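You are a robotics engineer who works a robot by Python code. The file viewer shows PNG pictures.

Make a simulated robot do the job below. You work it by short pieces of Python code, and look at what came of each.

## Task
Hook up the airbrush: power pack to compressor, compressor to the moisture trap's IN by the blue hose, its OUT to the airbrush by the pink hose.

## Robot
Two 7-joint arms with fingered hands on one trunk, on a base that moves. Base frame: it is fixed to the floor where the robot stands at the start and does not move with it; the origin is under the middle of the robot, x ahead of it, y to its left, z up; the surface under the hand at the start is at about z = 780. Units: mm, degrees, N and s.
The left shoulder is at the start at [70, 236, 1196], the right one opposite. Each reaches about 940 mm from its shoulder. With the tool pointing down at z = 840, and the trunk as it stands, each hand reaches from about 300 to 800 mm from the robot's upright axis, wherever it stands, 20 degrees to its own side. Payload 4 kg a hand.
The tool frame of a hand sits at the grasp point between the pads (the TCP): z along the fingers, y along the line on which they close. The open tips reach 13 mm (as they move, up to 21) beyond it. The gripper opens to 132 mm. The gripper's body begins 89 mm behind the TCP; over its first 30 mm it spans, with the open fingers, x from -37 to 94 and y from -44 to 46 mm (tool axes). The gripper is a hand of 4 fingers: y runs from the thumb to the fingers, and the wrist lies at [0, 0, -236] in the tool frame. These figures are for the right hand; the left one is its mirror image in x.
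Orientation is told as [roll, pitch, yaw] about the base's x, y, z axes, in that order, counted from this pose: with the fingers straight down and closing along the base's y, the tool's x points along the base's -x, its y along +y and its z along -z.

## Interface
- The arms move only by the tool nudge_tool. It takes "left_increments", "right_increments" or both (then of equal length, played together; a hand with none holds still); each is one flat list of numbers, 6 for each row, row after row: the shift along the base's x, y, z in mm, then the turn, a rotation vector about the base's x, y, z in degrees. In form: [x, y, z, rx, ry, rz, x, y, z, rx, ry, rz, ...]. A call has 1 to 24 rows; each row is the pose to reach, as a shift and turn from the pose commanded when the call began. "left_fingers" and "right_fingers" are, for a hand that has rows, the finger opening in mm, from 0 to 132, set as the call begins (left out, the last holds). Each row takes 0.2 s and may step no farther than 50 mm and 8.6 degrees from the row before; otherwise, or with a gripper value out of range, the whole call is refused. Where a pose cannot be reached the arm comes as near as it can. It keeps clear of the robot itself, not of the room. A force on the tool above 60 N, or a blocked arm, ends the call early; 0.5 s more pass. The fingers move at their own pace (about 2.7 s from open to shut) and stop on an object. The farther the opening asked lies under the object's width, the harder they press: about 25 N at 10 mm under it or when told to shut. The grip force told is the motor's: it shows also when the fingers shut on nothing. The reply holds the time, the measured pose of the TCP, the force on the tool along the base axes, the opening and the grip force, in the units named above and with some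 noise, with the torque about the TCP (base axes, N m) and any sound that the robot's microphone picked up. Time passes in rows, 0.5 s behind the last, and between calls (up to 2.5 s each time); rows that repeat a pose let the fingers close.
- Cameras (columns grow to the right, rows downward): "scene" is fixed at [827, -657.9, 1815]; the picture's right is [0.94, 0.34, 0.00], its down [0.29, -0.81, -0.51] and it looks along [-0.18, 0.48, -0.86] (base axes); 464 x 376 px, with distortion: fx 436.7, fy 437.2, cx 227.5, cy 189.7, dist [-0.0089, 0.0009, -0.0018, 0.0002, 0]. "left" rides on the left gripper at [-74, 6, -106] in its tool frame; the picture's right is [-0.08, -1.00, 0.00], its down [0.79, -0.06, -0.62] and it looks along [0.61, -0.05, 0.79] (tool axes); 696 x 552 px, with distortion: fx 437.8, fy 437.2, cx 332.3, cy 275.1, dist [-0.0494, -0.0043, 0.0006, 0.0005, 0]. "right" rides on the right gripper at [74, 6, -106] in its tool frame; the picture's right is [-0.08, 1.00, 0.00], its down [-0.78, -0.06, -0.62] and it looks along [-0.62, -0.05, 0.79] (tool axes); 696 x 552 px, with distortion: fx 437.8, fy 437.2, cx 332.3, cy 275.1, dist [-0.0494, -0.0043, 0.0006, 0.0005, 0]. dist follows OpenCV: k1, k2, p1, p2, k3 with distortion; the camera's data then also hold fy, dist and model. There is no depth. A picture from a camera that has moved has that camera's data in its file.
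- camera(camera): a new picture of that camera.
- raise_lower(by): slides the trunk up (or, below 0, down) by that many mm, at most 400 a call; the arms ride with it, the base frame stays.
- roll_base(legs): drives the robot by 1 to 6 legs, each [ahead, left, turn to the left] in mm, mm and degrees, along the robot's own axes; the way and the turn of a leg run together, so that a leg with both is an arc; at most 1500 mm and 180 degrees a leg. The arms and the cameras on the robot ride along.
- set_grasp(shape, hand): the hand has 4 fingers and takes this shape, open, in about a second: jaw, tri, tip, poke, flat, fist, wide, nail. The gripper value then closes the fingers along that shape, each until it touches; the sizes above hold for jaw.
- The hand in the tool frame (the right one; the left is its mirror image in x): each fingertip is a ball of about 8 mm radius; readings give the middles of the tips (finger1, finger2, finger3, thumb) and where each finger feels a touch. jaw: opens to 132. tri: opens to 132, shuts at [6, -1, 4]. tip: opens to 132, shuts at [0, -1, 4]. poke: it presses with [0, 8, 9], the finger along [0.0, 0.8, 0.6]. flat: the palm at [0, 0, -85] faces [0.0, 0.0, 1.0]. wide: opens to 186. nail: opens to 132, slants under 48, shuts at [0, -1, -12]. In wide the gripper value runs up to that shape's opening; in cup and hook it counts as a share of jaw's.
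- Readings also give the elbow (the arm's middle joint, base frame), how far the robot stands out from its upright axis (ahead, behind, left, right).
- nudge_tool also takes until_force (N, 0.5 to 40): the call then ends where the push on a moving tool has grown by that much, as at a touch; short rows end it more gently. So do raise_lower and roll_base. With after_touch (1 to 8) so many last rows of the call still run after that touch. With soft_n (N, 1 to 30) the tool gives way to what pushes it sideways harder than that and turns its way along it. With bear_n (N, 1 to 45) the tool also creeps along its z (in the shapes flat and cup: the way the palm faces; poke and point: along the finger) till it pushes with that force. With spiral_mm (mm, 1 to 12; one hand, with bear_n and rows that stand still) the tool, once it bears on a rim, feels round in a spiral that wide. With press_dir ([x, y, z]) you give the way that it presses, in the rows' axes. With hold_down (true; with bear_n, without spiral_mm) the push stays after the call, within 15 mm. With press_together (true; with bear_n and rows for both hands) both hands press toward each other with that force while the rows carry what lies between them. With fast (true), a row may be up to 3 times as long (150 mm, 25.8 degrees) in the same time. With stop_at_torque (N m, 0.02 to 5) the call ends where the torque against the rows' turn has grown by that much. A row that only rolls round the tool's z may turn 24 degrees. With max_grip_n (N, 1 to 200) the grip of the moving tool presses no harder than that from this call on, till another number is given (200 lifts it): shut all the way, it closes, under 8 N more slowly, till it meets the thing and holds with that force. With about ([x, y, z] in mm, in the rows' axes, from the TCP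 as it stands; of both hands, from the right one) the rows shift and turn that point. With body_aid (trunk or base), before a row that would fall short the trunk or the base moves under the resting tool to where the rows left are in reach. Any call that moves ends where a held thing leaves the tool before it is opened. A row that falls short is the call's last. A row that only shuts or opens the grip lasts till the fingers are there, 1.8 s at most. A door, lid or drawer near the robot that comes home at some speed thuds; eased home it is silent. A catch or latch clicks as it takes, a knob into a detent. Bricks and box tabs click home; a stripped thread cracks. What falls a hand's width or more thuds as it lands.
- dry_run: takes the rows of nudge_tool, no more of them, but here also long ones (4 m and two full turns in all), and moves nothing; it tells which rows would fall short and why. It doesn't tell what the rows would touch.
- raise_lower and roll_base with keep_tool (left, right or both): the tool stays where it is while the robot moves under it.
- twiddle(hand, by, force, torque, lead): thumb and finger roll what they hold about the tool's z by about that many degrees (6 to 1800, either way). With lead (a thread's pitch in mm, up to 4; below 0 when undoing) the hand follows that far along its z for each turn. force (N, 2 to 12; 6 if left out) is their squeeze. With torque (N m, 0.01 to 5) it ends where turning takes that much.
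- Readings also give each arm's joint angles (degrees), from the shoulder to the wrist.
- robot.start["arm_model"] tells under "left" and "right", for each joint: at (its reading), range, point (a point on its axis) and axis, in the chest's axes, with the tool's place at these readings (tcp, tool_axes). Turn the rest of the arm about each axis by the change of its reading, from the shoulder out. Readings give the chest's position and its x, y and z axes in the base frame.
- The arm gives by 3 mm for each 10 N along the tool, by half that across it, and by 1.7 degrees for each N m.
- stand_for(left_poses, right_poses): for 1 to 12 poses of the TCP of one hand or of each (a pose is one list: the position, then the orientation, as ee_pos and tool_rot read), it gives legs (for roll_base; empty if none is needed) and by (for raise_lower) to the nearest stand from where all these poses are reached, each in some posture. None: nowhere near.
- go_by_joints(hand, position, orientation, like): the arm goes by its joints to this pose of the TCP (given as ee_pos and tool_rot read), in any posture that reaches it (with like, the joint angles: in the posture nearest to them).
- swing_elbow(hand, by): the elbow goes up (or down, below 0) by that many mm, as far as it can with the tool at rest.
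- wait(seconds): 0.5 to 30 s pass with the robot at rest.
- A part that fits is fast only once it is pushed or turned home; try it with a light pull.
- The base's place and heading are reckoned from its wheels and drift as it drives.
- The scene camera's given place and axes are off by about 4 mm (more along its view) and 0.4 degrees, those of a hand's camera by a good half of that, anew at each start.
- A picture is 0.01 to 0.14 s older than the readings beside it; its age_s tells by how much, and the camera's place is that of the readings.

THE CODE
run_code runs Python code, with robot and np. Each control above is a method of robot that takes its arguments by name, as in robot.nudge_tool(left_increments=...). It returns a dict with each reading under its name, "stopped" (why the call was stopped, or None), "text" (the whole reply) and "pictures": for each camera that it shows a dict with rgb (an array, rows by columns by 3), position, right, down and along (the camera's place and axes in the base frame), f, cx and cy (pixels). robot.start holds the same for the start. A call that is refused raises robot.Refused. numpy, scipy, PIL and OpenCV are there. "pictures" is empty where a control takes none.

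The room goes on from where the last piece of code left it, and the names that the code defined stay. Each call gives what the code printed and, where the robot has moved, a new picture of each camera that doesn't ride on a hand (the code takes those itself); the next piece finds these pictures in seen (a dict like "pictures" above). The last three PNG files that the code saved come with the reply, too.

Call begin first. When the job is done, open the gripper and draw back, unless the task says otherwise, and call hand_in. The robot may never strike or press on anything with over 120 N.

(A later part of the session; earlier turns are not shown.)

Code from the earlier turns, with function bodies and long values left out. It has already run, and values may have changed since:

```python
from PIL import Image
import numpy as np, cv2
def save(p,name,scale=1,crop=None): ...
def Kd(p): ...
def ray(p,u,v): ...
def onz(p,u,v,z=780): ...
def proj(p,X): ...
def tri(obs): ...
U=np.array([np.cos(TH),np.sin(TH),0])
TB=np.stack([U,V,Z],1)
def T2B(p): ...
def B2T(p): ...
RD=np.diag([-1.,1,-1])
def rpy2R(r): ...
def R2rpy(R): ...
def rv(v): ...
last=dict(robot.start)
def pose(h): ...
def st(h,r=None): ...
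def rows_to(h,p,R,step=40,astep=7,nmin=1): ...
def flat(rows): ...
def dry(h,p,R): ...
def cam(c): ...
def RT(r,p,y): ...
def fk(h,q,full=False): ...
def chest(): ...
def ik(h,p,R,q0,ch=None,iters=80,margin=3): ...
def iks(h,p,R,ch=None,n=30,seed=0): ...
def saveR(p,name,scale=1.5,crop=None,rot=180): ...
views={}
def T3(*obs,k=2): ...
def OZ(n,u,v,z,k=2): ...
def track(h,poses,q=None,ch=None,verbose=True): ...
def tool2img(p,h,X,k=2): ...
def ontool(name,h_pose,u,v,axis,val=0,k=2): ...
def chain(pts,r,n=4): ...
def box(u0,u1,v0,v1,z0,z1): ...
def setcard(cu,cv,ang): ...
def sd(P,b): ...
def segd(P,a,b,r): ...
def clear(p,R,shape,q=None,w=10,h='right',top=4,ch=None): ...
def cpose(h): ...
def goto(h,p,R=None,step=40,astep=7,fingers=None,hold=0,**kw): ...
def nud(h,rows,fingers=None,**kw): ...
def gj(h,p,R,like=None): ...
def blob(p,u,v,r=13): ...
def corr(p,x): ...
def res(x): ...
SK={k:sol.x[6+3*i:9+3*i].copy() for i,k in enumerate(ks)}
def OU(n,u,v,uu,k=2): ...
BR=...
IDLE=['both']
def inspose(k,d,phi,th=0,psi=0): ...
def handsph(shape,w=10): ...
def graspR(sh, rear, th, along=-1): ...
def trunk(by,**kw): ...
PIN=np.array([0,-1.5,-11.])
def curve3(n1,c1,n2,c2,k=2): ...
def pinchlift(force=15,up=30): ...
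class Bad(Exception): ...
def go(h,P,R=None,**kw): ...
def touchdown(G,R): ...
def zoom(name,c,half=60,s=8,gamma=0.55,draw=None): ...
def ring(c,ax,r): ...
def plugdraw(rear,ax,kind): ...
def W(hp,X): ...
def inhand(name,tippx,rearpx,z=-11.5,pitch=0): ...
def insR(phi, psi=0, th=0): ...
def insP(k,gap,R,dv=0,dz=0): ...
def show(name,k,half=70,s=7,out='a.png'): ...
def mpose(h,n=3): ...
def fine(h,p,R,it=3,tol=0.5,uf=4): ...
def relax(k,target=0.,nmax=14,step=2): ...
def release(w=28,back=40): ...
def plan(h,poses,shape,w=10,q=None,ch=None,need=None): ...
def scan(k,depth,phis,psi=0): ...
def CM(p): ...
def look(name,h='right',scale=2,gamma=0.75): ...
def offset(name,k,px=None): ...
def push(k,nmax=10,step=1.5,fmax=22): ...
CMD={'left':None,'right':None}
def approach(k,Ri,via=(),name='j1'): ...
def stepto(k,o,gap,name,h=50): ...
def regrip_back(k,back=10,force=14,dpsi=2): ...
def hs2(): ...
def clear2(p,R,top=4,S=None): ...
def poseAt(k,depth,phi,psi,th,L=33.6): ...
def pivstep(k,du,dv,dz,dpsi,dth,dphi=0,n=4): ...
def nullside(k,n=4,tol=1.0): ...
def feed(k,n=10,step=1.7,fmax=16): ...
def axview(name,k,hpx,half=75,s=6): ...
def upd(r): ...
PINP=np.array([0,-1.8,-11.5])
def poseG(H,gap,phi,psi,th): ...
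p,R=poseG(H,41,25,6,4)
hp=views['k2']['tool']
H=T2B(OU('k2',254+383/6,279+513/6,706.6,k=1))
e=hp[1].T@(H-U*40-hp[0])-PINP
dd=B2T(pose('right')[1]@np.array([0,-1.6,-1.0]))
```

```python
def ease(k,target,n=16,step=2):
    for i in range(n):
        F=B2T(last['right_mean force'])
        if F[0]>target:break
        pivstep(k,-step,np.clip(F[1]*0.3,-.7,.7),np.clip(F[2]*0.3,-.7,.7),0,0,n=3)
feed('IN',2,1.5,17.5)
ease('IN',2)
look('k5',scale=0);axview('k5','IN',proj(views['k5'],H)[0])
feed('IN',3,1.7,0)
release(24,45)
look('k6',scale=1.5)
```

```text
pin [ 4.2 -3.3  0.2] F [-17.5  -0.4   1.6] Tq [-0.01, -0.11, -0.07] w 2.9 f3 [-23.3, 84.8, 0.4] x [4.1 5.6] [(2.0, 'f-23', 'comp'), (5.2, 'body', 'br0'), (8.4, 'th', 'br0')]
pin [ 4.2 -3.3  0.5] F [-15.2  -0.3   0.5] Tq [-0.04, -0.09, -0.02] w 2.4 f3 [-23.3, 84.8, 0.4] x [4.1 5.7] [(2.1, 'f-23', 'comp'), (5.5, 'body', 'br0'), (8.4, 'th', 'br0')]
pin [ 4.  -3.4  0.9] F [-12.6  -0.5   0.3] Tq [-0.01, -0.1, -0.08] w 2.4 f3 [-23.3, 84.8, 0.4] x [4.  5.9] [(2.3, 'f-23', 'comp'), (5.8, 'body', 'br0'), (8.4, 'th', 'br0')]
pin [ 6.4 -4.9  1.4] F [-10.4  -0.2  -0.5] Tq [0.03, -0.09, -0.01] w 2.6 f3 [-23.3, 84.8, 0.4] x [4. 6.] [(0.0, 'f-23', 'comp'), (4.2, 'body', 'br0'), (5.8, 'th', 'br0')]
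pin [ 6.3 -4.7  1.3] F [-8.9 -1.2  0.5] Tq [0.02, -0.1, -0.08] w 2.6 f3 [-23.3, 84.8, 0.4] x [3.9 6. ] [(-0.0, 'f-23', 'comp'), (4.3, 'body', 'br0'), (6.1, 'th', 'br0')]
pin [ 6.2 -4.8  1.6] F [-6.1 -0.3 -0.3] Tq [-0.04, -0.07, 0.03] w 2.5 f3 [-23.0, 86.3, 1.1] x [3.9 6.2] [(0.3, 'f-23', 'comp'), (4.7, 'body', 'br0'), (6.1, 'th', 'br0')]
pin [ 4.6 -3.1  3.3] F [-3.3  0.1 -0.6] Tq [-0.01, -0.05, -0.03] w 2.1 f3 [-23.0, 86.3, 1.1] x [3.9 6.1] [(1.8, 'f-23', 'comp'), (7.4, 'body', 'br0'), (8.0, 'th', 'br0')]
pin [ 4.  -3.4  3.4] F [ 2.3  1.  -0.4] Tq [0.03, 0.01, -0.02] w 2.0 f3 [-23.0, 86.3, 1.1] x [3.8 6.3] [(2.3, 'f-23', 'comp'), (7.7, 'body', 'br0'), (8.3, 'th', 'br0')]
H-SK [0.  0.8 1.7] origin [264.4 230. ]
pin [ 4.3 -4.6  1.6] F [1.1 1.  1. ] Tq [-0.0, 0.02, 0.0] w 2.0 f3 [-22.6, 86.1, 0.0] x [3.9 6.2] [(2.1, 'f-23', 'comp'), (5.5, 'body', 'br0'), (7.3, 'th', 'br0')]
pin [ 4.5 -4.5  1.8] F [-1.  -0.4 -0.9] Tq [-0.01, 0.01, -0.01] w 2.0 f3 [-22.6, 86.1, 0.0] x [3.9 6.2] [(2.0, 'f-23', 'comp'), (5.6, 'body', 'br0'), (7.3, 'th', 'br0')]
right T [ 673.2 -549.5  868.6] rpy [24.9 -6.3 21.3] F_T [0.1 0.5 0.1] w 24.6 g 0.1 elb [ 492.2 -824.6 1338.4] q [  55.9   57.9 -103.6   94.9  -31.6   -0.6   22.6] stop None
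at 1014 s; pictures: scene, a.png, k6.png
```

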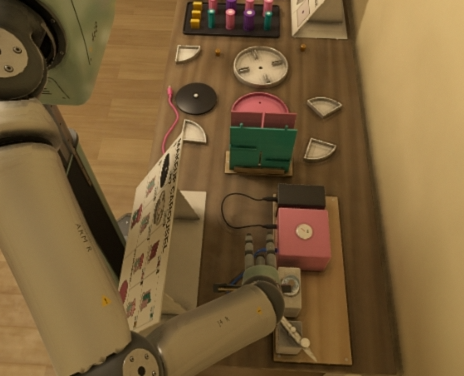

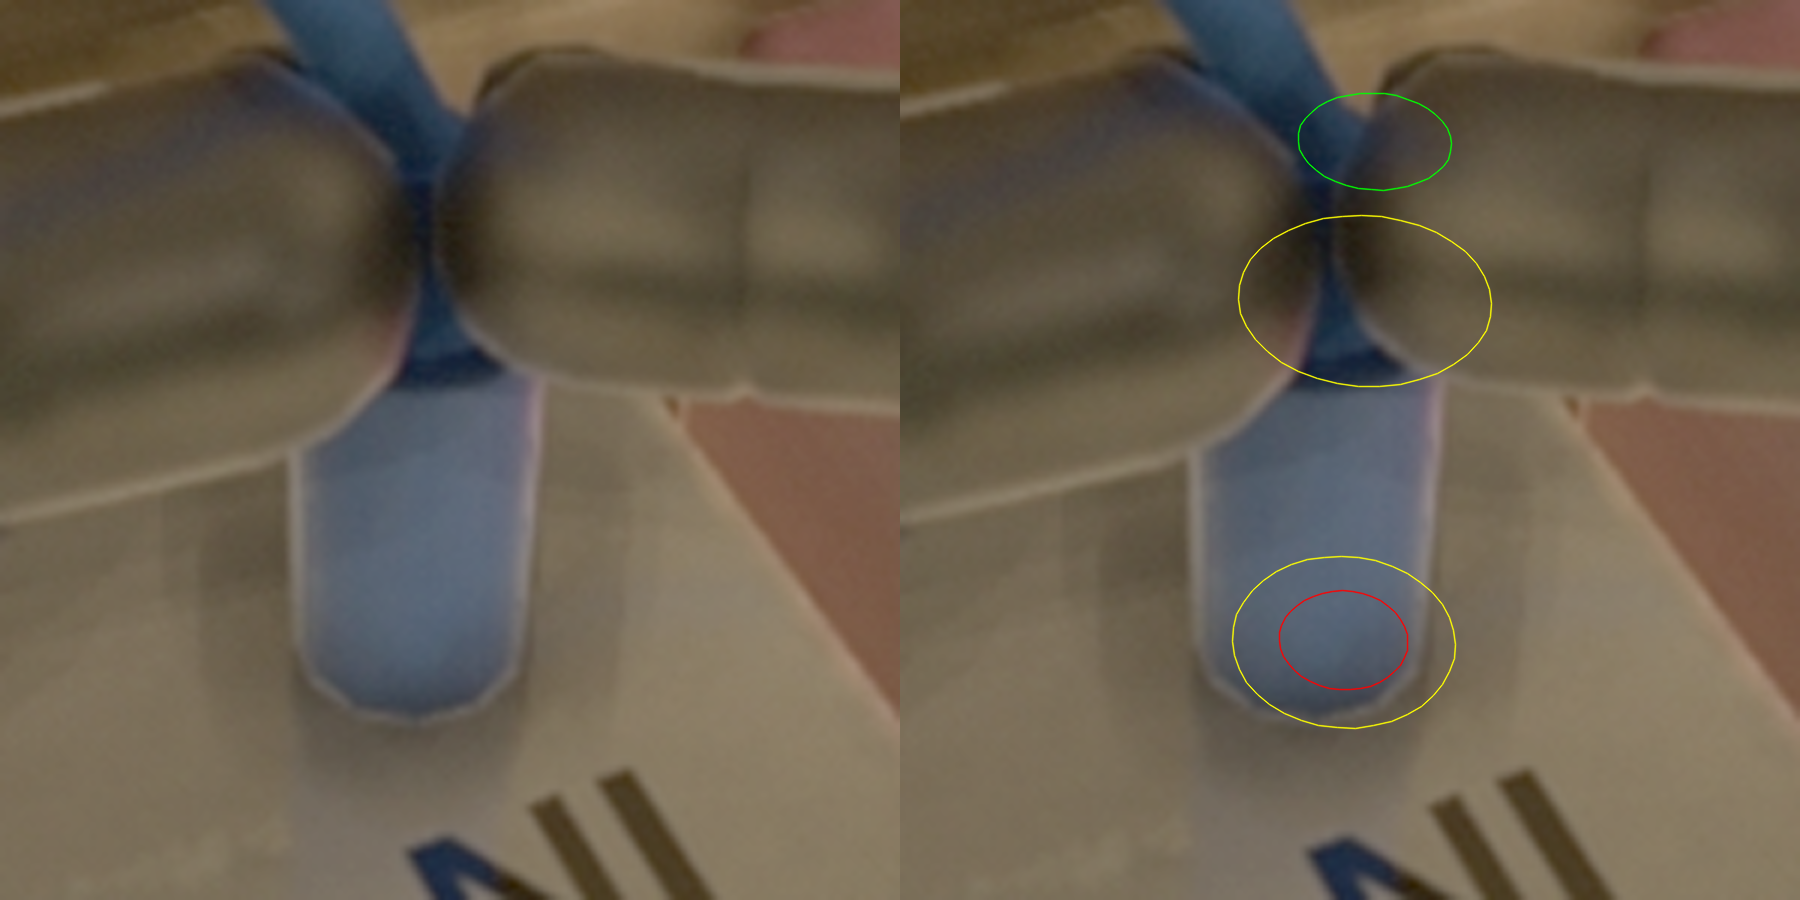

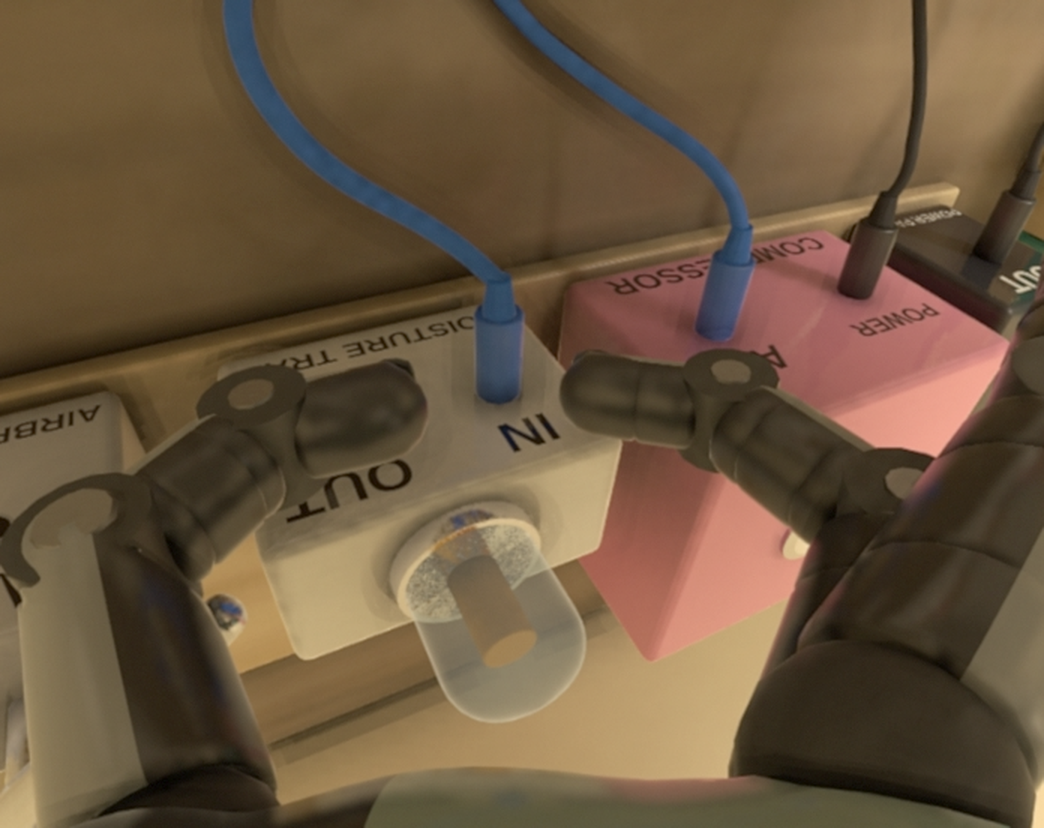

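```python
go('right',[650,-550,930],RT(15,0,0),step=12);go('right',[600,-560,1000],RT(0,0,0),step=20);go('right',[540,-560,1120],RT(0,0,0),step=20) if False else None
go('right',[590,-560,1000],RT(0,12,0),step=20,hold=2)
look('m1',scale=1.5);st('right')
BR.append(([670,-532,834],[706,-532,834],6.3))
S=hs2()
for k,extra in(('bAIR',None),('OUT',([670,-658.5,834],[706,-658.5,834],6.3))):
    if extra:BR.append(extra)
    Hk=T2B(SK[k])
    for gap,psis in((27,(0,)),(20,(0,3)),(31,(0,3,6))):
        for th in (0,5,10,15,20):
            best=[(clear2(*poseG(Hk,gap,phi,psi,th),S=S,top=3),phi,psi) for phi in range(0,96,5) for psi in psis]
            b=max(best,key=lambda x:x[0][0][0]);print(k,'gap',gap,'th',th,'phi',b[1],'psi',b[2],b[0])
    if extra:BR.pop()
```

```text
right T [ 591.6 -559.3  999.4] rpy [ 0.  12.1 17.5] F_T [-0.   0.9  0.6] w 24.6 g 0.1 elb [ 552.7 -801.6 1413.3] q [  80.8   51.8 -110.2  119.2  -73.4   -7.2   65.6] stop None
bAIR gap 27 th 0 phi 70 psi 0 [(-0.7, 'f-23', 'br0'), (2.2, 'th', 'table'), (11.6, 'f-23', 'br3')]
bAIR gap 27 th 5 phi 70 psi 0 [(0.5, 'f-23', 'br0'), (2.2, 'th', 'table'), (13.1, 'f-23', 'br3')]
bAIR gap 27 th 10 phi 70 psi 0 [(1.8, 'f-23', 'br0'), (2.1, 'th', 'table'), (14.5, 'th', 'abase')]
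bAIR gap 27 th 15 phi 70 psi 0 [(1.9, 'th', 'table'), (3.2, 'f-23', 'br0'), (14.8, 'th', 'abase')]
bAIR gap 27 th 20 phi 70 psi 0 [(1.6, 'th', 'table'), (4.7, 'f-23', 'br0'), (15.1, 'th', 'abase')]
bAIR gap 20 th 0 phi 70 psi 3 [(-0.5, 'f-23', 'br0'), (2.3, 'th', 'table'), (4.7, 'th', 'board')]
bAIR gap 20 th 5 phi 70 psi 3 [(0.5, 'f-23', 'br0'), (2.1, 'th', 'table'), (5.6, 'th', 'abase')]
bAIR gap 20 th 10 phi 70 psi 3 [(1.7, 'f-23', 'br0'), (1.9, 'th', 'table'), (5.9, 'th', 'abase')]
bAIR gap 20 th 15 phi 70 psi 3 [(1.5, 'th', 'table'), (2.9, 'f-23', 'br0'), (6.2, 'th', 'abase')]
bAIR gap 20 th 20 phi 70 psi 0 [(1.6, 'th', 'table'), (2.2, 'f-23', 'br0'), (8.1, 'th', 'abase')]
bAIR gap 31 th 0 phi 70 psi 6 [(2.5, 'th', 'table'), (5.4, 'f-23', 'br0'), (12.8, 'th', 'board')]
bAIR gap 31 th 5 phi 65 psi 6 [(2.5, 'f-23', 'br0'), (6.4, 'th', 'table'), (15.1, 'th', 'abase')]
bAIR gap 31 th 10 phi 65 psi 6 [(4.1, 'f-23', 'br0'), (6.0, 'th', 'table'), (15.4, 'th', 'abase')]
bAIR gap 31 th 15 phi 65 psi 6 [(5.5, 'th', 'table'), (5.7, 'f-23', 'br0'), (15.7, 'th', 'abase')]
bAIR gap 31 th 20 phi 65 psi 3 [(5.0, 'f-23', 'br0'), (5.2, 'th', 'table'), (17.5, 'th', 'abase')]
OUT gap 27 th 0 phi 30 psi 0 [(-5.1, 'body', 'br0'), (-2.4, 'f-23', 'br2'), (-1.0, 'th', 'br7')]
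OUT gap 27 th 5 phi 30 psi 0 [(-1.0, 'body', 'br0'), (-1.0, 'th', 'br7'), (-0.0, 'f-23', 'trap')]
OUT gap 27 th 10 phi 35 psi 0 [(0.2, 'th', 'br7'), (2.8, 'body', 'br0'), (3.1, 'f-23', 'br2')]
OUT gap 27 th 15 phi 35 psi 0 [(0.6, 'th', 'br7'), (5.7, 'f-23', 'br2'), (6.8, 'f-23', 'trap')]
OUT gap 27 th 20 phi 35 psi 0 [(1.3, 'th', 'br7'), (7.5, 'f-23', 'br2'), (8.4, 'f-23', 'trap')]
OUT gap 20 th 0 phi 25 psi 3 [(-6.4, 'f-23', 'br2'), (-6.1, 'f-23', 'trap'), (-4.8, 'body', 'br0')]
OUT gap 20 th 5 phi 30 psi 3 [(-3.8, 'body', 'br0'), (-2.7, 'f-23', 'br2'), (-1.0, 'th', 'br7')]
OUT gap 20 th 10 phi 35 psi 3 [(-0.6, 'body', 'br0'), (-0.4, 'f-23', 'br2'), (0.1, 'th', 'br7')]
OUT gap 20 th 15 phi 35 psi 3 [(0.3, 'th', 'br7'), (2.2, 'f-23', 'br2'), (3.1, 'body', 'br0')]
OUT gap 20 th 20 phi 35 psi 0 [(1.0, 'th', 'br7'), (1.2, 'f-23', 'br2'), (6.7, 'body', 'br0')]
OUT gap 31 th 0 phi 15 psi 6 [(1.2, 'th', 'br0'), (1.7, 'f0', 'br6'), (2.2, 'body', 'br0')]
OUT gap 31 th 5 phi 20 psi 6 [(2.8, 'body', 'br0'), (2.8, 'th', 'br7'), (3.9, 'f-23', 'trap')]
OUT gap 31 th 10 phi 20 psi 6 [(2.5, 'th', 'br7'), (4.0, 'f0', 'br6'), (4.8, 'f-23', 'trap')]
OUT gap 31 th 15 phi 20 psi 3 [(2.1, 'f-23', 'trap'), (2.3, 'th', 'br7'), (3.9, 'f0', 'br6')]
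OUT gap 31 th 20 phi 20 psi 3 [(2.2, 'th', 'br7'), (3.6, 'f-23', 'trap'), (3.9, 'f0', 'br6')]
at 1019 s; pictures: scene, m1.png
```

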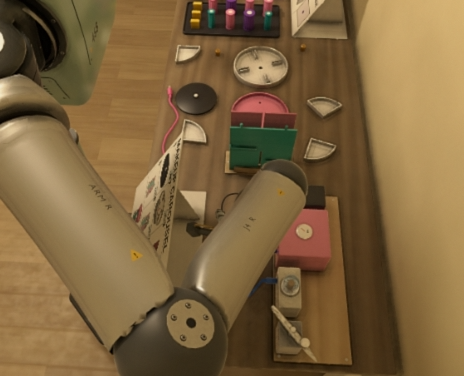

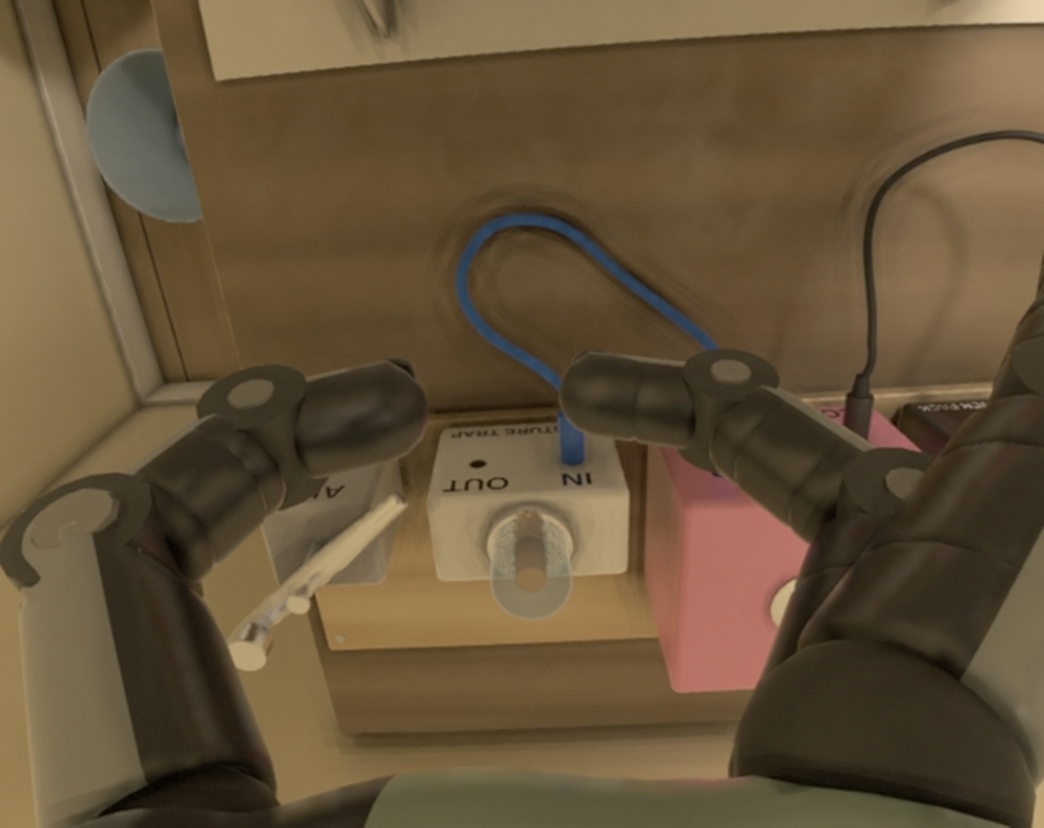

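```python
Hk=T2B(SK['OUT'])
for gap,psis in((27,(0,)),(31,(3,6))):
    for th in (5,10,15):
        best=[(clear2(*poseG(Hk,gap,phi,psi,th),S=S,top=3),phi,psi) for phi in range(10,50,3) for psi in psis]
        b=max(best,key=lambda x:x[0][0][0]);print('gap',gap,'th',th,'phi',b[1],'psi',b[2],b[0])
IDLE[0]='open'
def RY(yaw,th=0,phi=0): return TB@rv([0,0,yaw])@rv([0,-th,0])@rv([phi,0,0])@RD
ps=[(T2B([590,-480,1040]),RY(-20)),(T2B([560,-330,1085]),RY(-50)),(T2B([470,-200,1085]),RY(-80)),(T2B([410,-190,1000]),RY(-90,8)),(T2B([395,-195,900]),RY(-90,10)),(T2B([391,-213,779]),RY(-90,10,3))]
q=plan('right',ps,'nail',w=24)
print()
plan('right',[(T2B([391,-200,850]),RY(-90,10,3)),(T2B([391,-150,980]),RY(-80,10,10)),(T2B([391,-100,1080]),RY(-60,10,20)),(T2B([450,-150,1140]),RY(-40,10,25)),(T2B([530,-240,1140]),RY(-20,10,30)),(T2B([570,-420,1140]),RY(0,10,30)),(T2B([570,-440,1080]),RY(0,10,30))],'nail',q=q)
```

```text
gap 27 th 5 phi 34 psi 0 [(-1.0, 'body', 'br0'), (0.8, 'f-23', 'br2'), (3.6, 'f-23', 'trap')]
gap 27 th 10 phi 34 psi 0 [(2.8, 'body', 'br0'), (3.2, 'f-23', 'br2'), (4.4, 'f-23', 'trap')]
gap 27 th 15 phi 34 psi 0 [(5.7, 'f-23', 'trap'), (5.8, 'f-23', 'br2'), (6.8, 'body', 'br0')]
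gap 31 th 5 phi 19 psi 6 [(3.0, 'body', 'br0'), (3.5, 'f0', 'br6'), (3.8, 'f-23', 'trap')]
gap 31 th 10 phi 40 psi 6 [(5.8, 'f-23', 'br0'), (5.9, 'body', 'br0'), (13.3, 'f-23', 'br2')]
gap 31 th 15 phi 37 psi 6 [(10.1, 'body', 'br0'), (10.6, 'f-23', 'br0'), (13.6, 'f0', 'br6')]
[ 590. -480. 1040.] e0 [  82.   42. -106.  131.  -77.  -18.  108.] [(88, 'th', 'card'), (100, 'cam', 'card'), (107, 'f23', 'card')]
[ 560. -330. 1085.] e0 [  88.   12. -102.  128.  -81.   -9.  165.] [(65, 'th', 'card'), (98, 'f0', 'card'), (120, 'f23', 'rack')]
[ 470. -200. 1085.] e124 [ 69.   1. -93. 105. -81. -12. 169.] [(83, 'th', 'card'), (84, 'f0', 'card'), (108, 'f-23', 'card')]
[ 410. -190. 1000.] e146 [ 26.   4. -86. 102. -81. -64. 169.] [(53, 'upper', 'card'), (56, 'f-23', 'card'), (56, 'f23', 'rack')]
[ 395. -195.  900.] e83 [ 20.  -7. -88.  80. -81. -73. 169.] [(31, 'fore', 'card'), (52, 'upper', 'card'), (56, 'f-23', 'card')]
[ 391. -213.  779.] e0 [ 20. -10. -95.  65. -73. -71. 163.] [(6, 'fore', 'card'), (18, 'blk', 'card'), (39, 'body', 'card')]

[ 391. -200.  850.] e42 [ 17. -10. -90.  72. -81. -77. 169.] [(26, 'fore', 'card'), (48, 'blk', 'card'), (53, 'f-23', 'card')]
[ 391. -150.  980.] e23 [  14.   -5.  -98.  102.   11. -112.   76.] [(60, 'upper', 'card'), (74, 'fore', 'card'), (77, 'f-23', 'rack')]
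[ 391. -100. 1080.] e50 [  24.  -10. -105.  110.   11. -112.   64.] [(58, 'upper', 'card'), (72, 'fore', 'card'), (184, 'f-23', 'rack')]
[ 450. -150. 1140.] e33 [  29.    2.  -97.  131.    9. -112.   40.] [(60, 'upper', 'card'), (74, 'fore', 'card'), (135, 'th', 'card')]
[ 530. -240. 1140.] e14 [  64.    9. -121.  141.   81. -107.  -26.] [(90, 'th', 'card'), (119, 'f0', 'card'), (150, 'body', 'card')]
[ 570. -420. 1140.] e115 [ -21.  -20.   -5.  141.   24. -112. -118.] [(121, 'th', 'card'), (133, 'f0', 'card'), (151, 'fore', 'card')]
[ 570. -440. 1080.] e30 [ -24.  -20.    7.  141.   13. -112. -126.] [(87, 'th', 'card'), (93, 'f0', 'card'), (100, 'f23', 'card')]
at 1019 s; pictures: none, as the robot has not moved
```

```python
ps=[(T2B([590,-500,1040]),RY(-5,-6)),(T2B([580,-400,1090]),RY(-15))]
plan('right',ps,'nail',w=24,need=30)
for p_,R_ in ps:go('right',B2T(p_),R_,step=25,hold=1)
st('right');print(last['robot x, y, heading'],B2T(last['chest position']))
r=upd(robot.roll_base(legs=[[-30,260,0],[-170,0,0]]));CMD['right']=None;CMD['left']=None
print(r['stopped'],last['robot x, y, heading'],B2T(last['chest position']));st('right')
```

```text
[ 590. -500. 1040.] e0 [  83.   46. -107.  127.  -76.  -10.   85.] [(88, 'f23', 'card'), (101, 'th', 'card'), (104, 'f0', 'card')]
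[ 580. -400. 1090.] e0 [  89.   26. -102.  133.  -81.   -9.  120.] [(99, 'th', 'card'), (108, 'f23', 'card'), (110, 'f0', 'card')]
right T [ 581.7 -399.6 1088.2] rpy [0.  0.  2.4] F_T [ 0.   0.1 -0.9] w 24.6 g 0.1 elb [ 647.8 -659.7 1498.2] q [  97.6   23.7 -111.8  133.8  -71.4   -7.8  122.2] stop None
[334.4, -216.2, 17.1] [ 255.9 -306.6 1463.2]
None [65.2, -20.8, 17.1] [  62.   -36.1 1463.6]
right T [ 386.3 -128.5 1087.1] rpy [0.  0.3 2.5] F_T [ 0.5 -0.6 -0.1] w 24.6 g 0.1 elb [ 451.1 -388.4 1492.9] q [  97.6   23.6 -111.8  133.6  -71.4   -7.7  122.1] stop None
at 1025 s; pictures: scene
```

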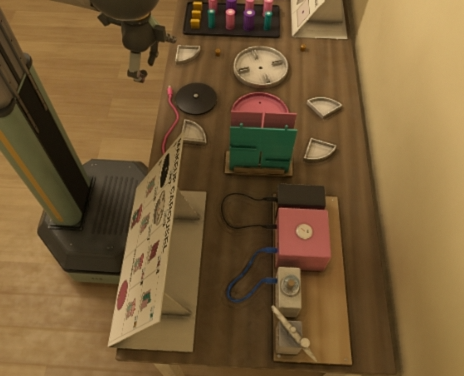

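```python
ps=[(T2B([400,-170,1010]),RY(-40)),(T2B([400,-175,930]),RY(-70,5)),(T2B([395,-180,870]),RY(-90,10))]
q=plan('right',ps+[(T2B([391,-213,779]),RY(-90,10,3))],'nail',w=24,need=10)
for p_,R_ in ps:go('right',B2T(p_),R_,step=20,hold=1)
st('right');look('n1',scale=2)
```

```text
[ 400. -170. 1010.] e0 [  88.   30. -119.  126.  -66.  -18.  132.] [(94, 'f-23', 'rack'), (99, 'blk', 'card'), (99, 'th', 'card')]
[ 400. -175.  930.] e0 [  77.   25. -121.  115.  -65.  -27.  158.] [(56, 'f-23', 'rack'), (71, 'blk', 'card'), (74, 'f23', 'rack')]
[ 395. -180.  870.] e0 [  59.   24. -107.  100.  -76.  -36.  169.] [(62, 'f-23', 'rack'), (62, 'f23', 'rack'), (65, 'blk', 'card')]
[ 391. -213.  779.] e0 [  51.   26. -112.   89.  -56.  -41.  151.] [(18, 'blk', 'card'), (39, 'body', 'card'), (51, 'f-23', 'card')]
right T [ 396.1 -181.6  870.8] rpy [ -0.2 -10.2 -72.5] F_T [ 0.1 -0.1 -0.9] w 24.6 g 0.1 elb [ 425.  -373.5 1317.6] q [  66.1   21.2 -116.8  101.1  -70.   -30.   172.5] stop None
at 1032 s; pictures: scene, n1.png
```

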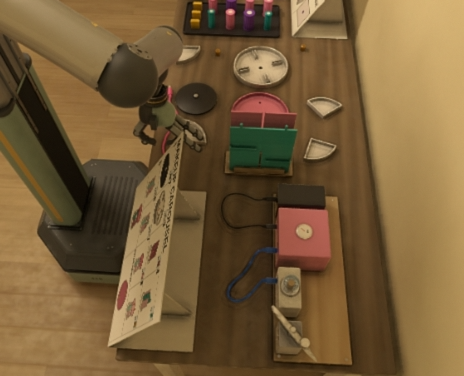

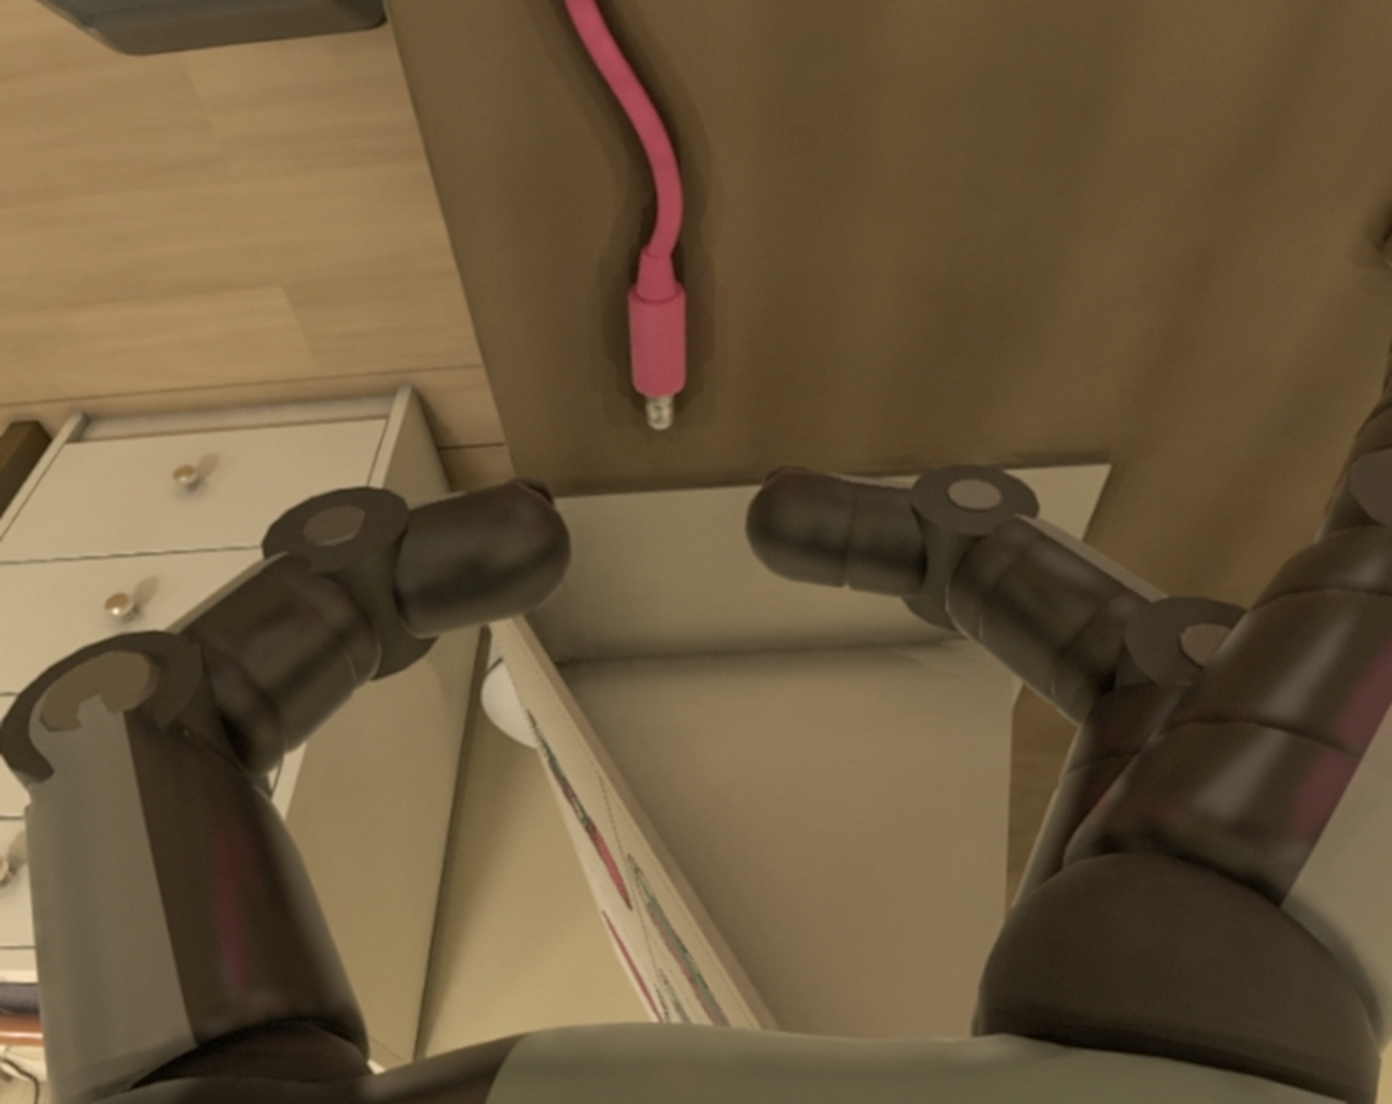

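```python
rear=OZ('n1',656,295,786.3);sh=OZ('n1',659,384,786.3);print(rear,sh,np.linalg.norm(rear-sh),'card corner',OZ('n1',1111,464,783),'edge',OZ('n1',450,250,780))
_,d,yaw=graspR(sh,rear,0,-1);print(yaw)
R=RY(yaw+1.5,10,3)
G=T2B(rear+d*4.5)-R@PIN+[0,0,2];print(B2T(G))
plan('right',[(G+[0,0,25],R),(G,R)],'nail',w=24,need=8)
print([B2T(G+R@np.array(t)) for t in last['right_fingertips']])
go('right',B2T(G)+[0,8,50],R,step=12);go('right',B2T(G)+[0,0,20],R,step=5,hold=2,until_force=3);st('right')
look('n2',scale=2)
```

```text
[ 394.5 -196.3  786.3] [ 393.3 -221.8  786.3] 25.527115319408363 card corner [ 519.6 -261.8  783. ] edge [ 348.  -184.6  780. ]
-92.73781744682441
[ 396.3 -202.8  777.6]
[ 396.3 -202.8  802.6] e0 [  60.   22. -121.   92.  -57.  -35.  162.] [(30, 'blk', 'card'), (50, 'body', 'card'), (56, 'f-23', 'card')]
[ 396.3 -202.8  777.6] e0 [  58.   21. -122.   87.  -54.  -35.  159.] [(27, 'blk', 'card'), (50, 'body', 'card'), (61, 'f23', 'rack')]
[array([ 496.8, -178.9,  790.5]), array([ 416. , -200.7,  790.2]), array([ 498.5, -224.7,  798.2]), array([ 373.6, -199.2,  788.7])]
right T [ 397.6 -202.3  801.4] rpy [  2.9 -10.2 -73.9] F_T [-0.   0.6 -0.4] w 24.6 g 0.0 elb [ 384.8 -391.2 1267.3] q [  55.4   24.2 -114.1   91.2  -60.4  -38.8  158.9] stop None
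at 1036 s; pictures: scene, n2.png
```

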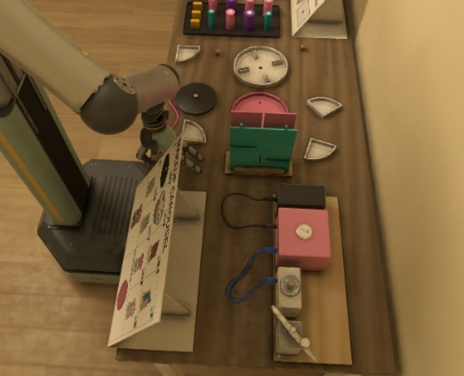

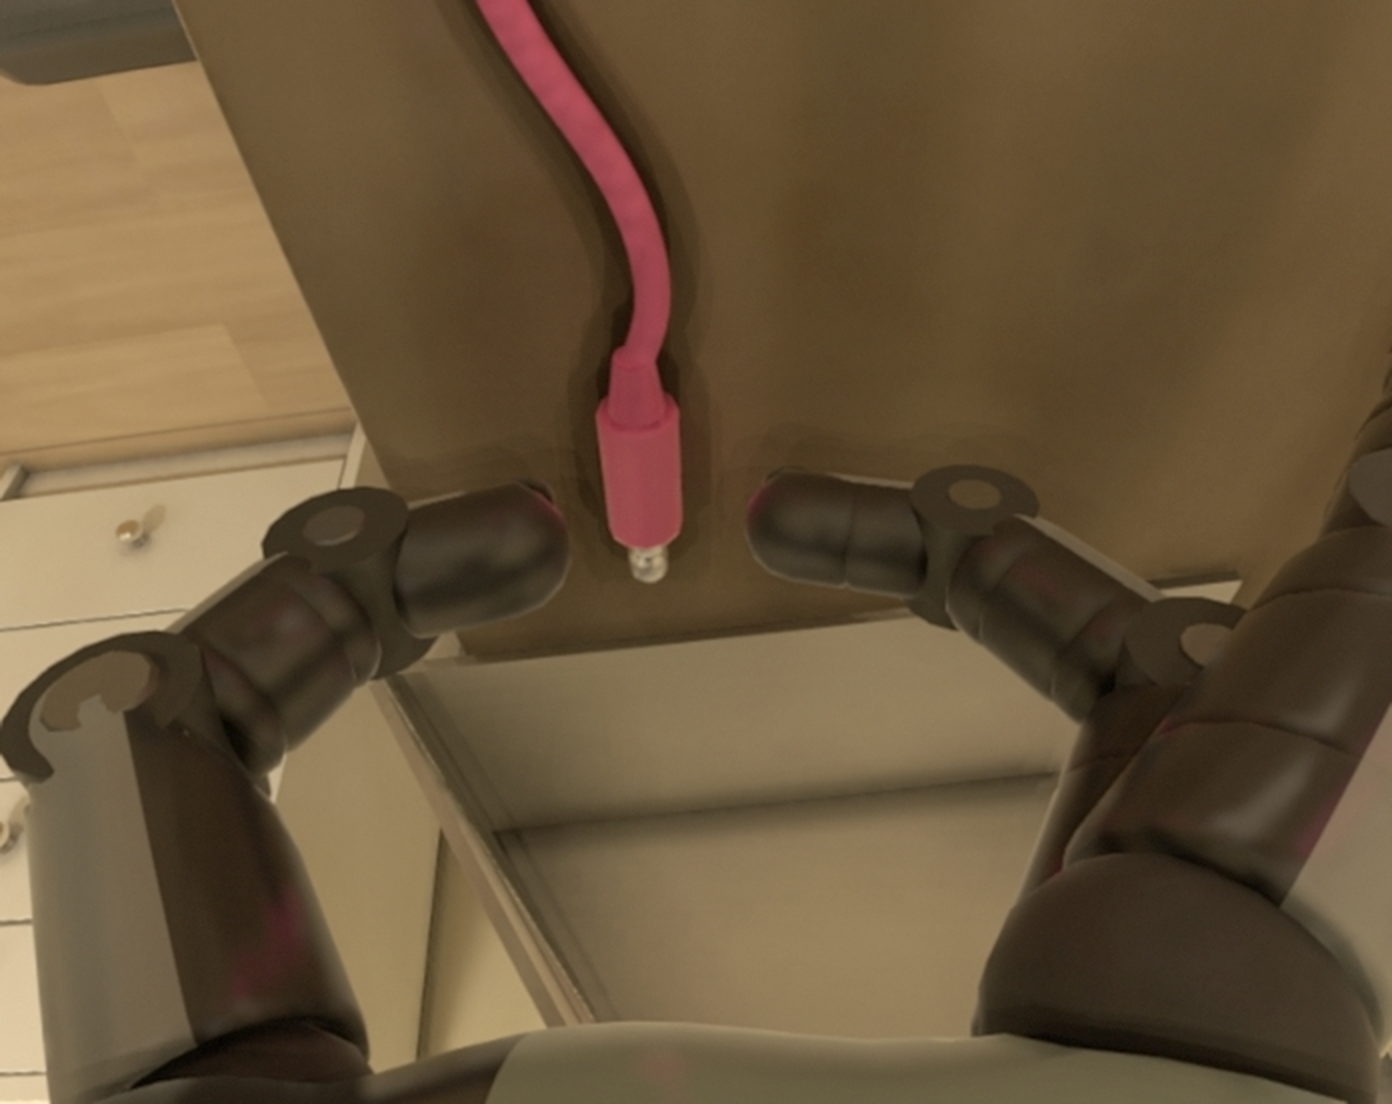

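```python
rear=OZ('n2',637,411,786.3);sh=OZ('n2',645,528,786.3);print(rear,sh,np.linalg.norm(rear-sh))
_,d,yaw2=graspR(sh,rear,0,-1);print(yaw2)
R=RY(yaw2+2,10,3)
G=T2B(rear+d*4.5)-R@PIN+[0,0,2];print(B2T(G))
go('right',B2T(G)+[0,0,11],R,step=3,hold=2,until_force=3)
r=goto('right',G-[0,0,4],R,step=1.5,until_force=3,hold=2);st('right')
look('n3',scale=2);print(last.get('right_mean force'),last['right_touch'])
```

```text
[ 394.9 -196.1  786.3] [ 393.4 -223.   786.3] 26.942261812633493
-93.13739326998606
[ 396.7 -202.5  777.6]
STOP/short stopped in row 11 (right hand): the force on the tool changed by as much as was asked; the commanded pose now lies on the row's line, as far along as the tool got 4.5 0.3 []
right T [ 396.9 -202.6  778.1] rpy [  2.9 -10.2 -73.9] F_T [0.9 0.  3.1] w 24.6 g 0.0 elb [ 380.1 -385.4 1254.9] q [  53.4   23.1 -114.7   86.7  -56.7  -38.5  155.3] stop stopped in row 11 (right hand): the force on the tool changed by as much as was asked; the commanded pose now lies on the row's line, as far along as the tool got
[0.07, 0.86, 1.74] [None, None, None, [6.1, -20.3, -4.2]]
at 1040 s; pictures: scene, n3.png
```

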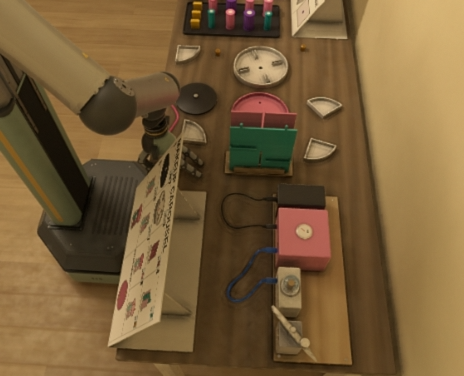

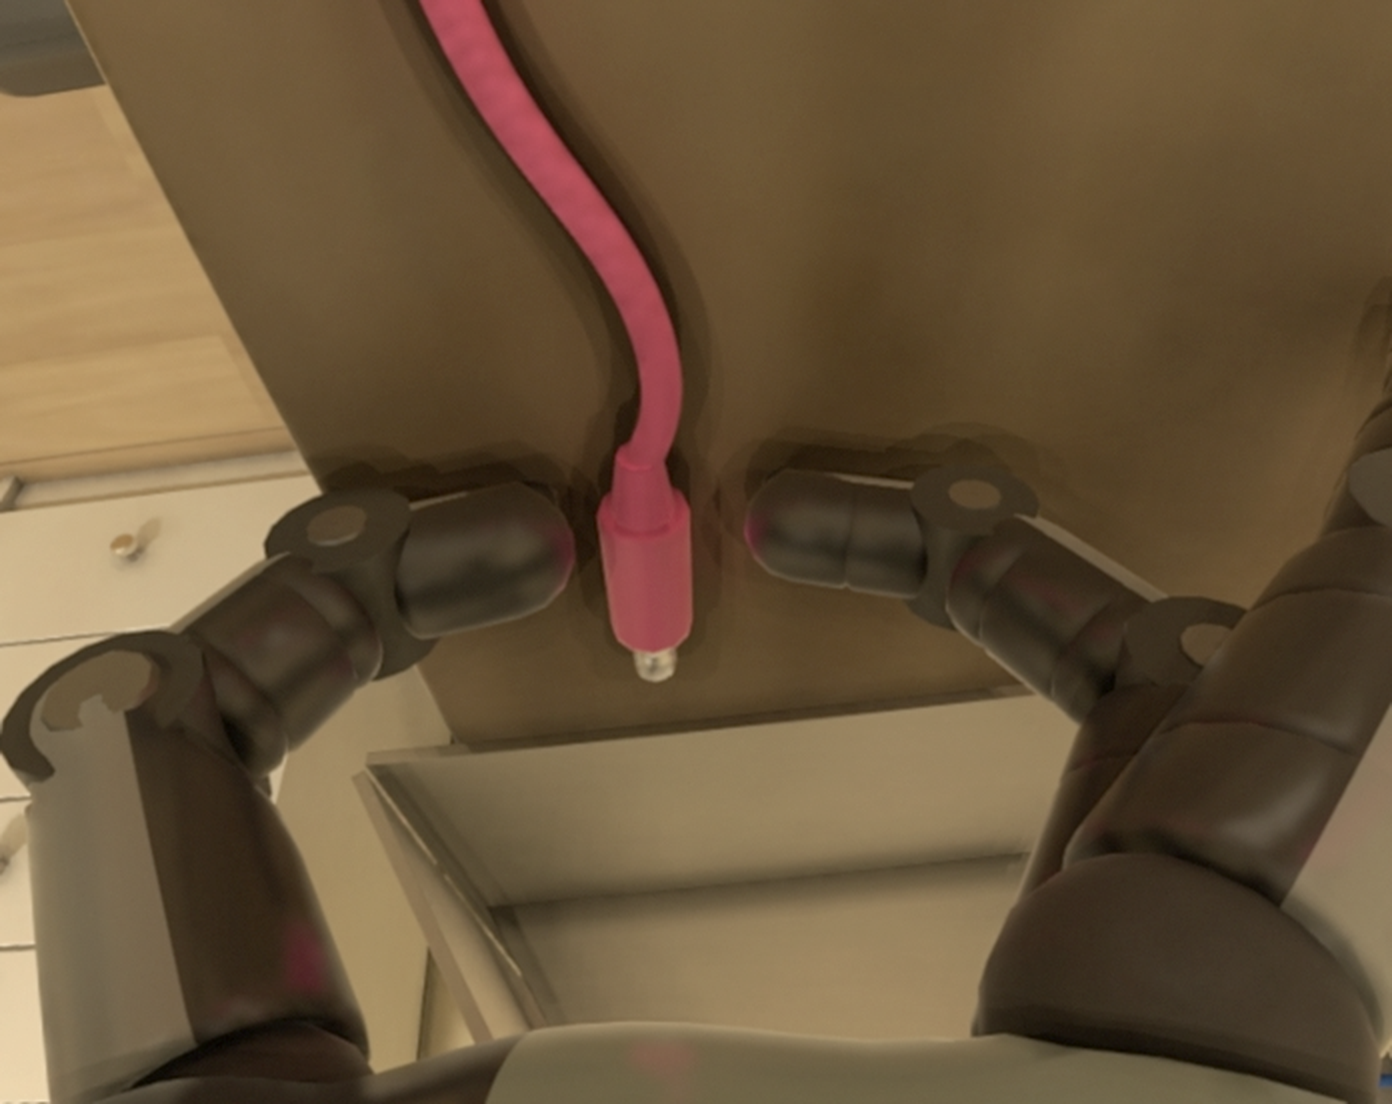

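```python
hp=views['n3']['tool'];rr=T2B(OZ('n3',644,512,786.3));rt=hp[1].T@(rr-hp[0]);print(rt)
dx=np.clip(rt[0]-5.2,-2,2);dy=np.clip(rt[1]+1.5,-2,2);print(dx,dy)
p,Rc=cpose('right');dd=Rc@np.array([dx,dy,0]);dd[2]=0
nud('right',[list(dd)+[0,0,0]]*3)
nud('right',[[0,0,-1,0,0,0]]*4);print('pressed',last.get('right_mean force'),B2T(pose('right')[0]))
pinchlift(25,30)
look('n4',scale=2)
```

```text
[ 6.1 -1.2 -9.7]
0.9076410574920688 0.31382025081964704
pressed [0.41, 0.25, 0.38] [ 398.5 -201.7  780.5]
right T [ 397.4 -203.5  809. ] rpy [  3.1 -10.2 -73.9] F_T [-0.5 -0.5 -0.8] w 5.9 g 25.0 elb [ 383.2 -397.8 1265. ] q [  55.3   25.1 -112.4   92.6  -62.5  -39.6  159.5] stop None
[[22.6, 78.9, 3.0], [0.4, 10.0, -10.8], [-22.7, 78.3, 4.4], [0.2, -12.7, -13.2]] [None, [-1.3, 5.1, -8.7], None, [-2.2, -8.0, -8.8]]
at 1049 s; pictures: scene, n4.png
```

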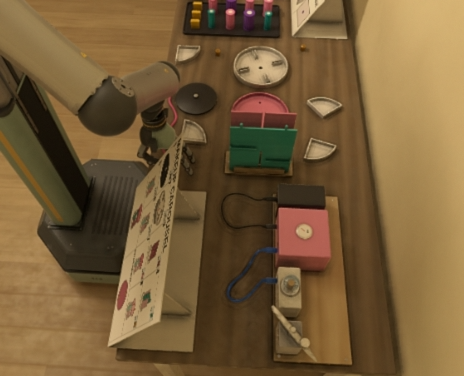

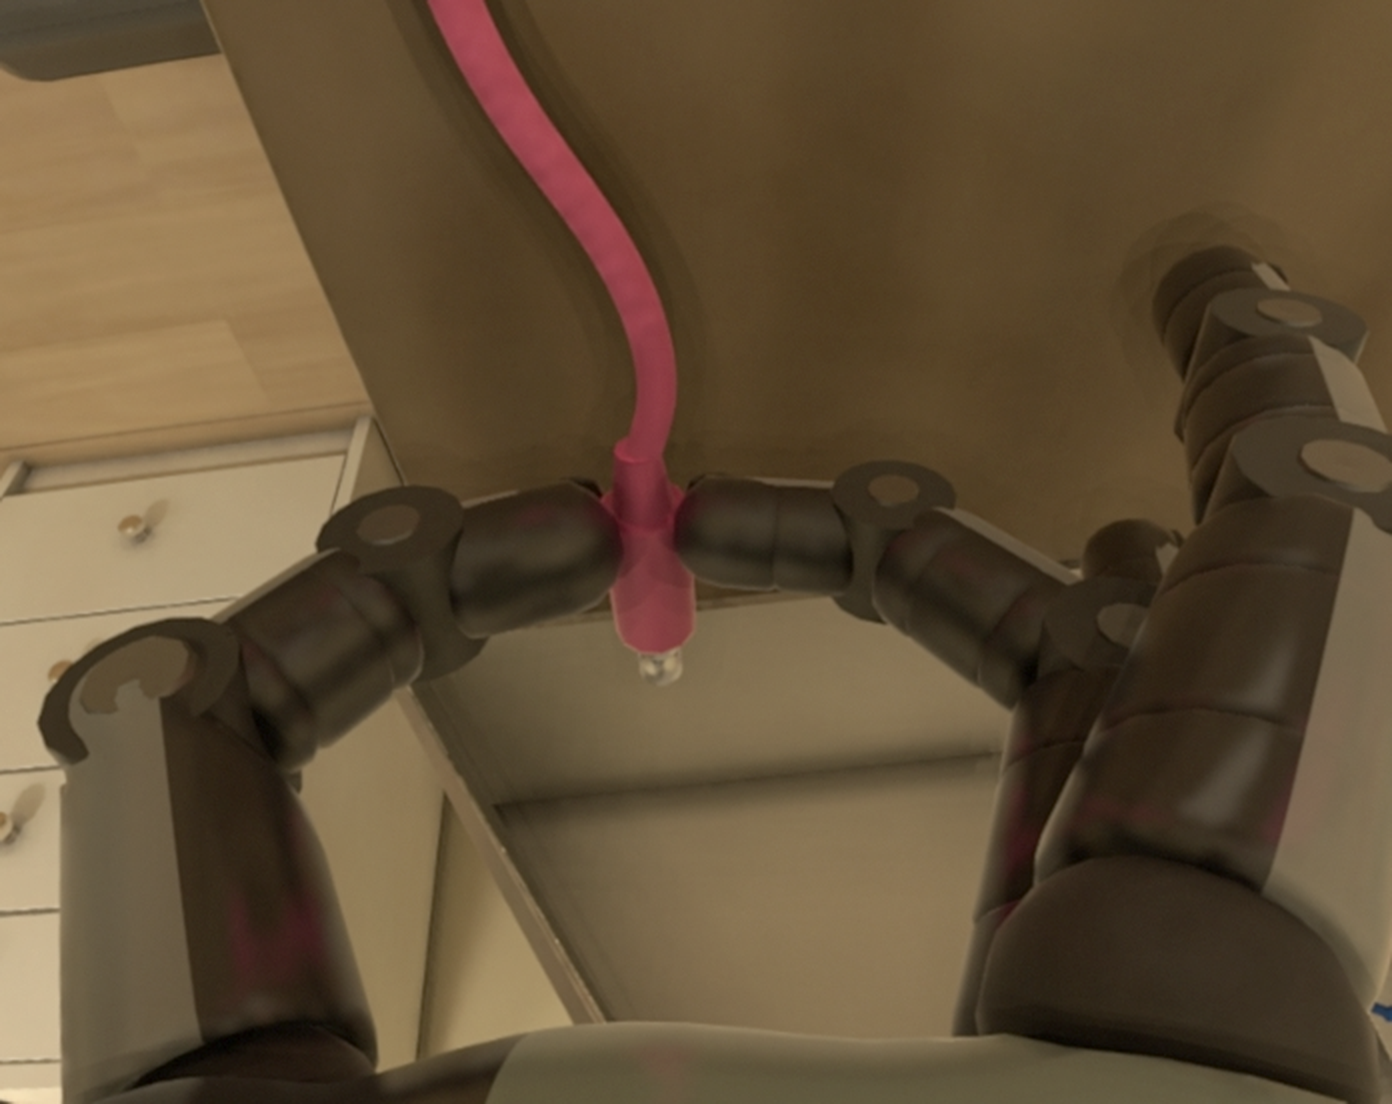

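```python
go('right',[400,-180,850],None,step=15);upd(robot.wait(seconds=5));st('right');print(last['right_fingertips'],last['right_touch'])
look('n5',scale=0)
Image.fromarray(np.hstack([zoom('n4',(326,290),70,5),zoom('n5',(326,290),70,5),zoom('b5',(326,290),70,5)])).save('a.png')
TIP,AX=inhand('n5',(330,338.5),(321.5,253),z=-9.5,pitch=10)
```

```text
right T [ 399.2 -181.6  852.3] rpy [  3.1 -10.2 -73.9] F_T [ 0.2  0.  -0.3] w 5.9 g 25.0 elb [ 399.9 -388.3 1281.6] q [  58.5   23.4 -109.8   98.3  -71.9  -38.6  168.7] stop None
[[22.6, 78.9, 3.0], [0.4, 10.0, -10.8], [-22.7, 78.3, 4.4], [0.2, -12.7, -13.2]] [None, [-0.6, 5.2, -7.0], None, [-0.7, -8.0, -9.8]]
rear [ 6.9 -1.2 -9.5] tip [-33.4  -2.   -3.4] len 40.83174139623656 yaw 1.1412245753510473
at 1055 s; pictures: scene
```

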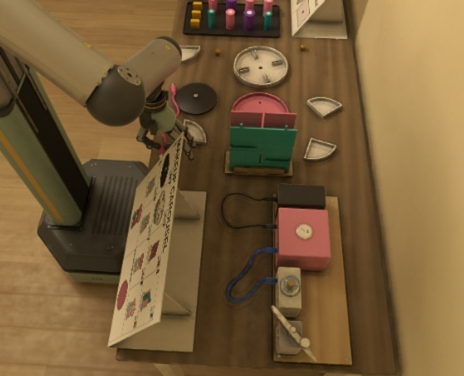

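View a.png

```text
The path a.png is not an absolute path, it should start with `/`. Maybe you meant /a.png?
```

```python
Image.fromarray(np.hstack([zoom('n4',(326,290),70,4),zoom('n5',(326,290),70,4),zoom('b5',(326,290),70,4)])).save('cmp.png')
IDLE[0]='crept'
ps=[(T2B([410,-150,930]),RY(-70,5)),(T2B([420,-140,1010]),RY(-45,0)),(T2B([450,-170,1080]),RY(-20,0)),(T2B([520,-215,1100]),RY(0,0)),(T2B([545,-260,1100]),RY(0,0)),(T2B([560,-430,1100]),RY(0,0)),(T2B([575,-450,1060]),RY(0,0))]
q=plan('right',ps,'nail')
```

```text
[ 410. -150.  930.] e0 [  67.   25. -107.  109.  -76.  -30.  154.] [(66, 'f-23', 'rack'), (86, 'blk', 'card'), (89, 'f23', 'rack')]
[ 420. -140. 1010.] e0 [  77.   29. -102.  119.  -79.  -19.  133.] [(82, 'f-23', 'rack'), (114, 'blk', 'card'), (116, 'th', 'card')]
[ 450. -170. 1080.] e0 [  87.   35. -100.  122.  -81.   -8.  107.] [(88, 'th', 'card'), (118, 'f0', 'card'), (120, 'f-23', 'rack')]
[ 520. -215. 1100.] e0 [  91.   39. -101.  111.  -80.   -3.   71.] [(75, 'th', 'card'), (96, 'f0', 'card'), (116, 'f-23', 'rack')]
[ 545. -260. 1100.] e0 [  92.   44. -102.  106.  -80.   -2.   62.] [(83, 'th', 'card'), (87, 'f0', 'card'), (105, 'f23', 'card')]
[ 560. -430. 1100.] e0 [  94.   61. -105.   96.  -79.    1.   35.] [(68, 'f23', 'card'), (95, 'f0', 'card'), (96, 'th', 'card')]
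[ 575. -450. 1060.] e0 [  90.   59. -107.   88.  -73.    1.   29.] [(63, 'f23', 'card'), (89, 'f0', 'card'), (90, 'th', 'card')]
at 1055 s; pictures: cmp.png
```

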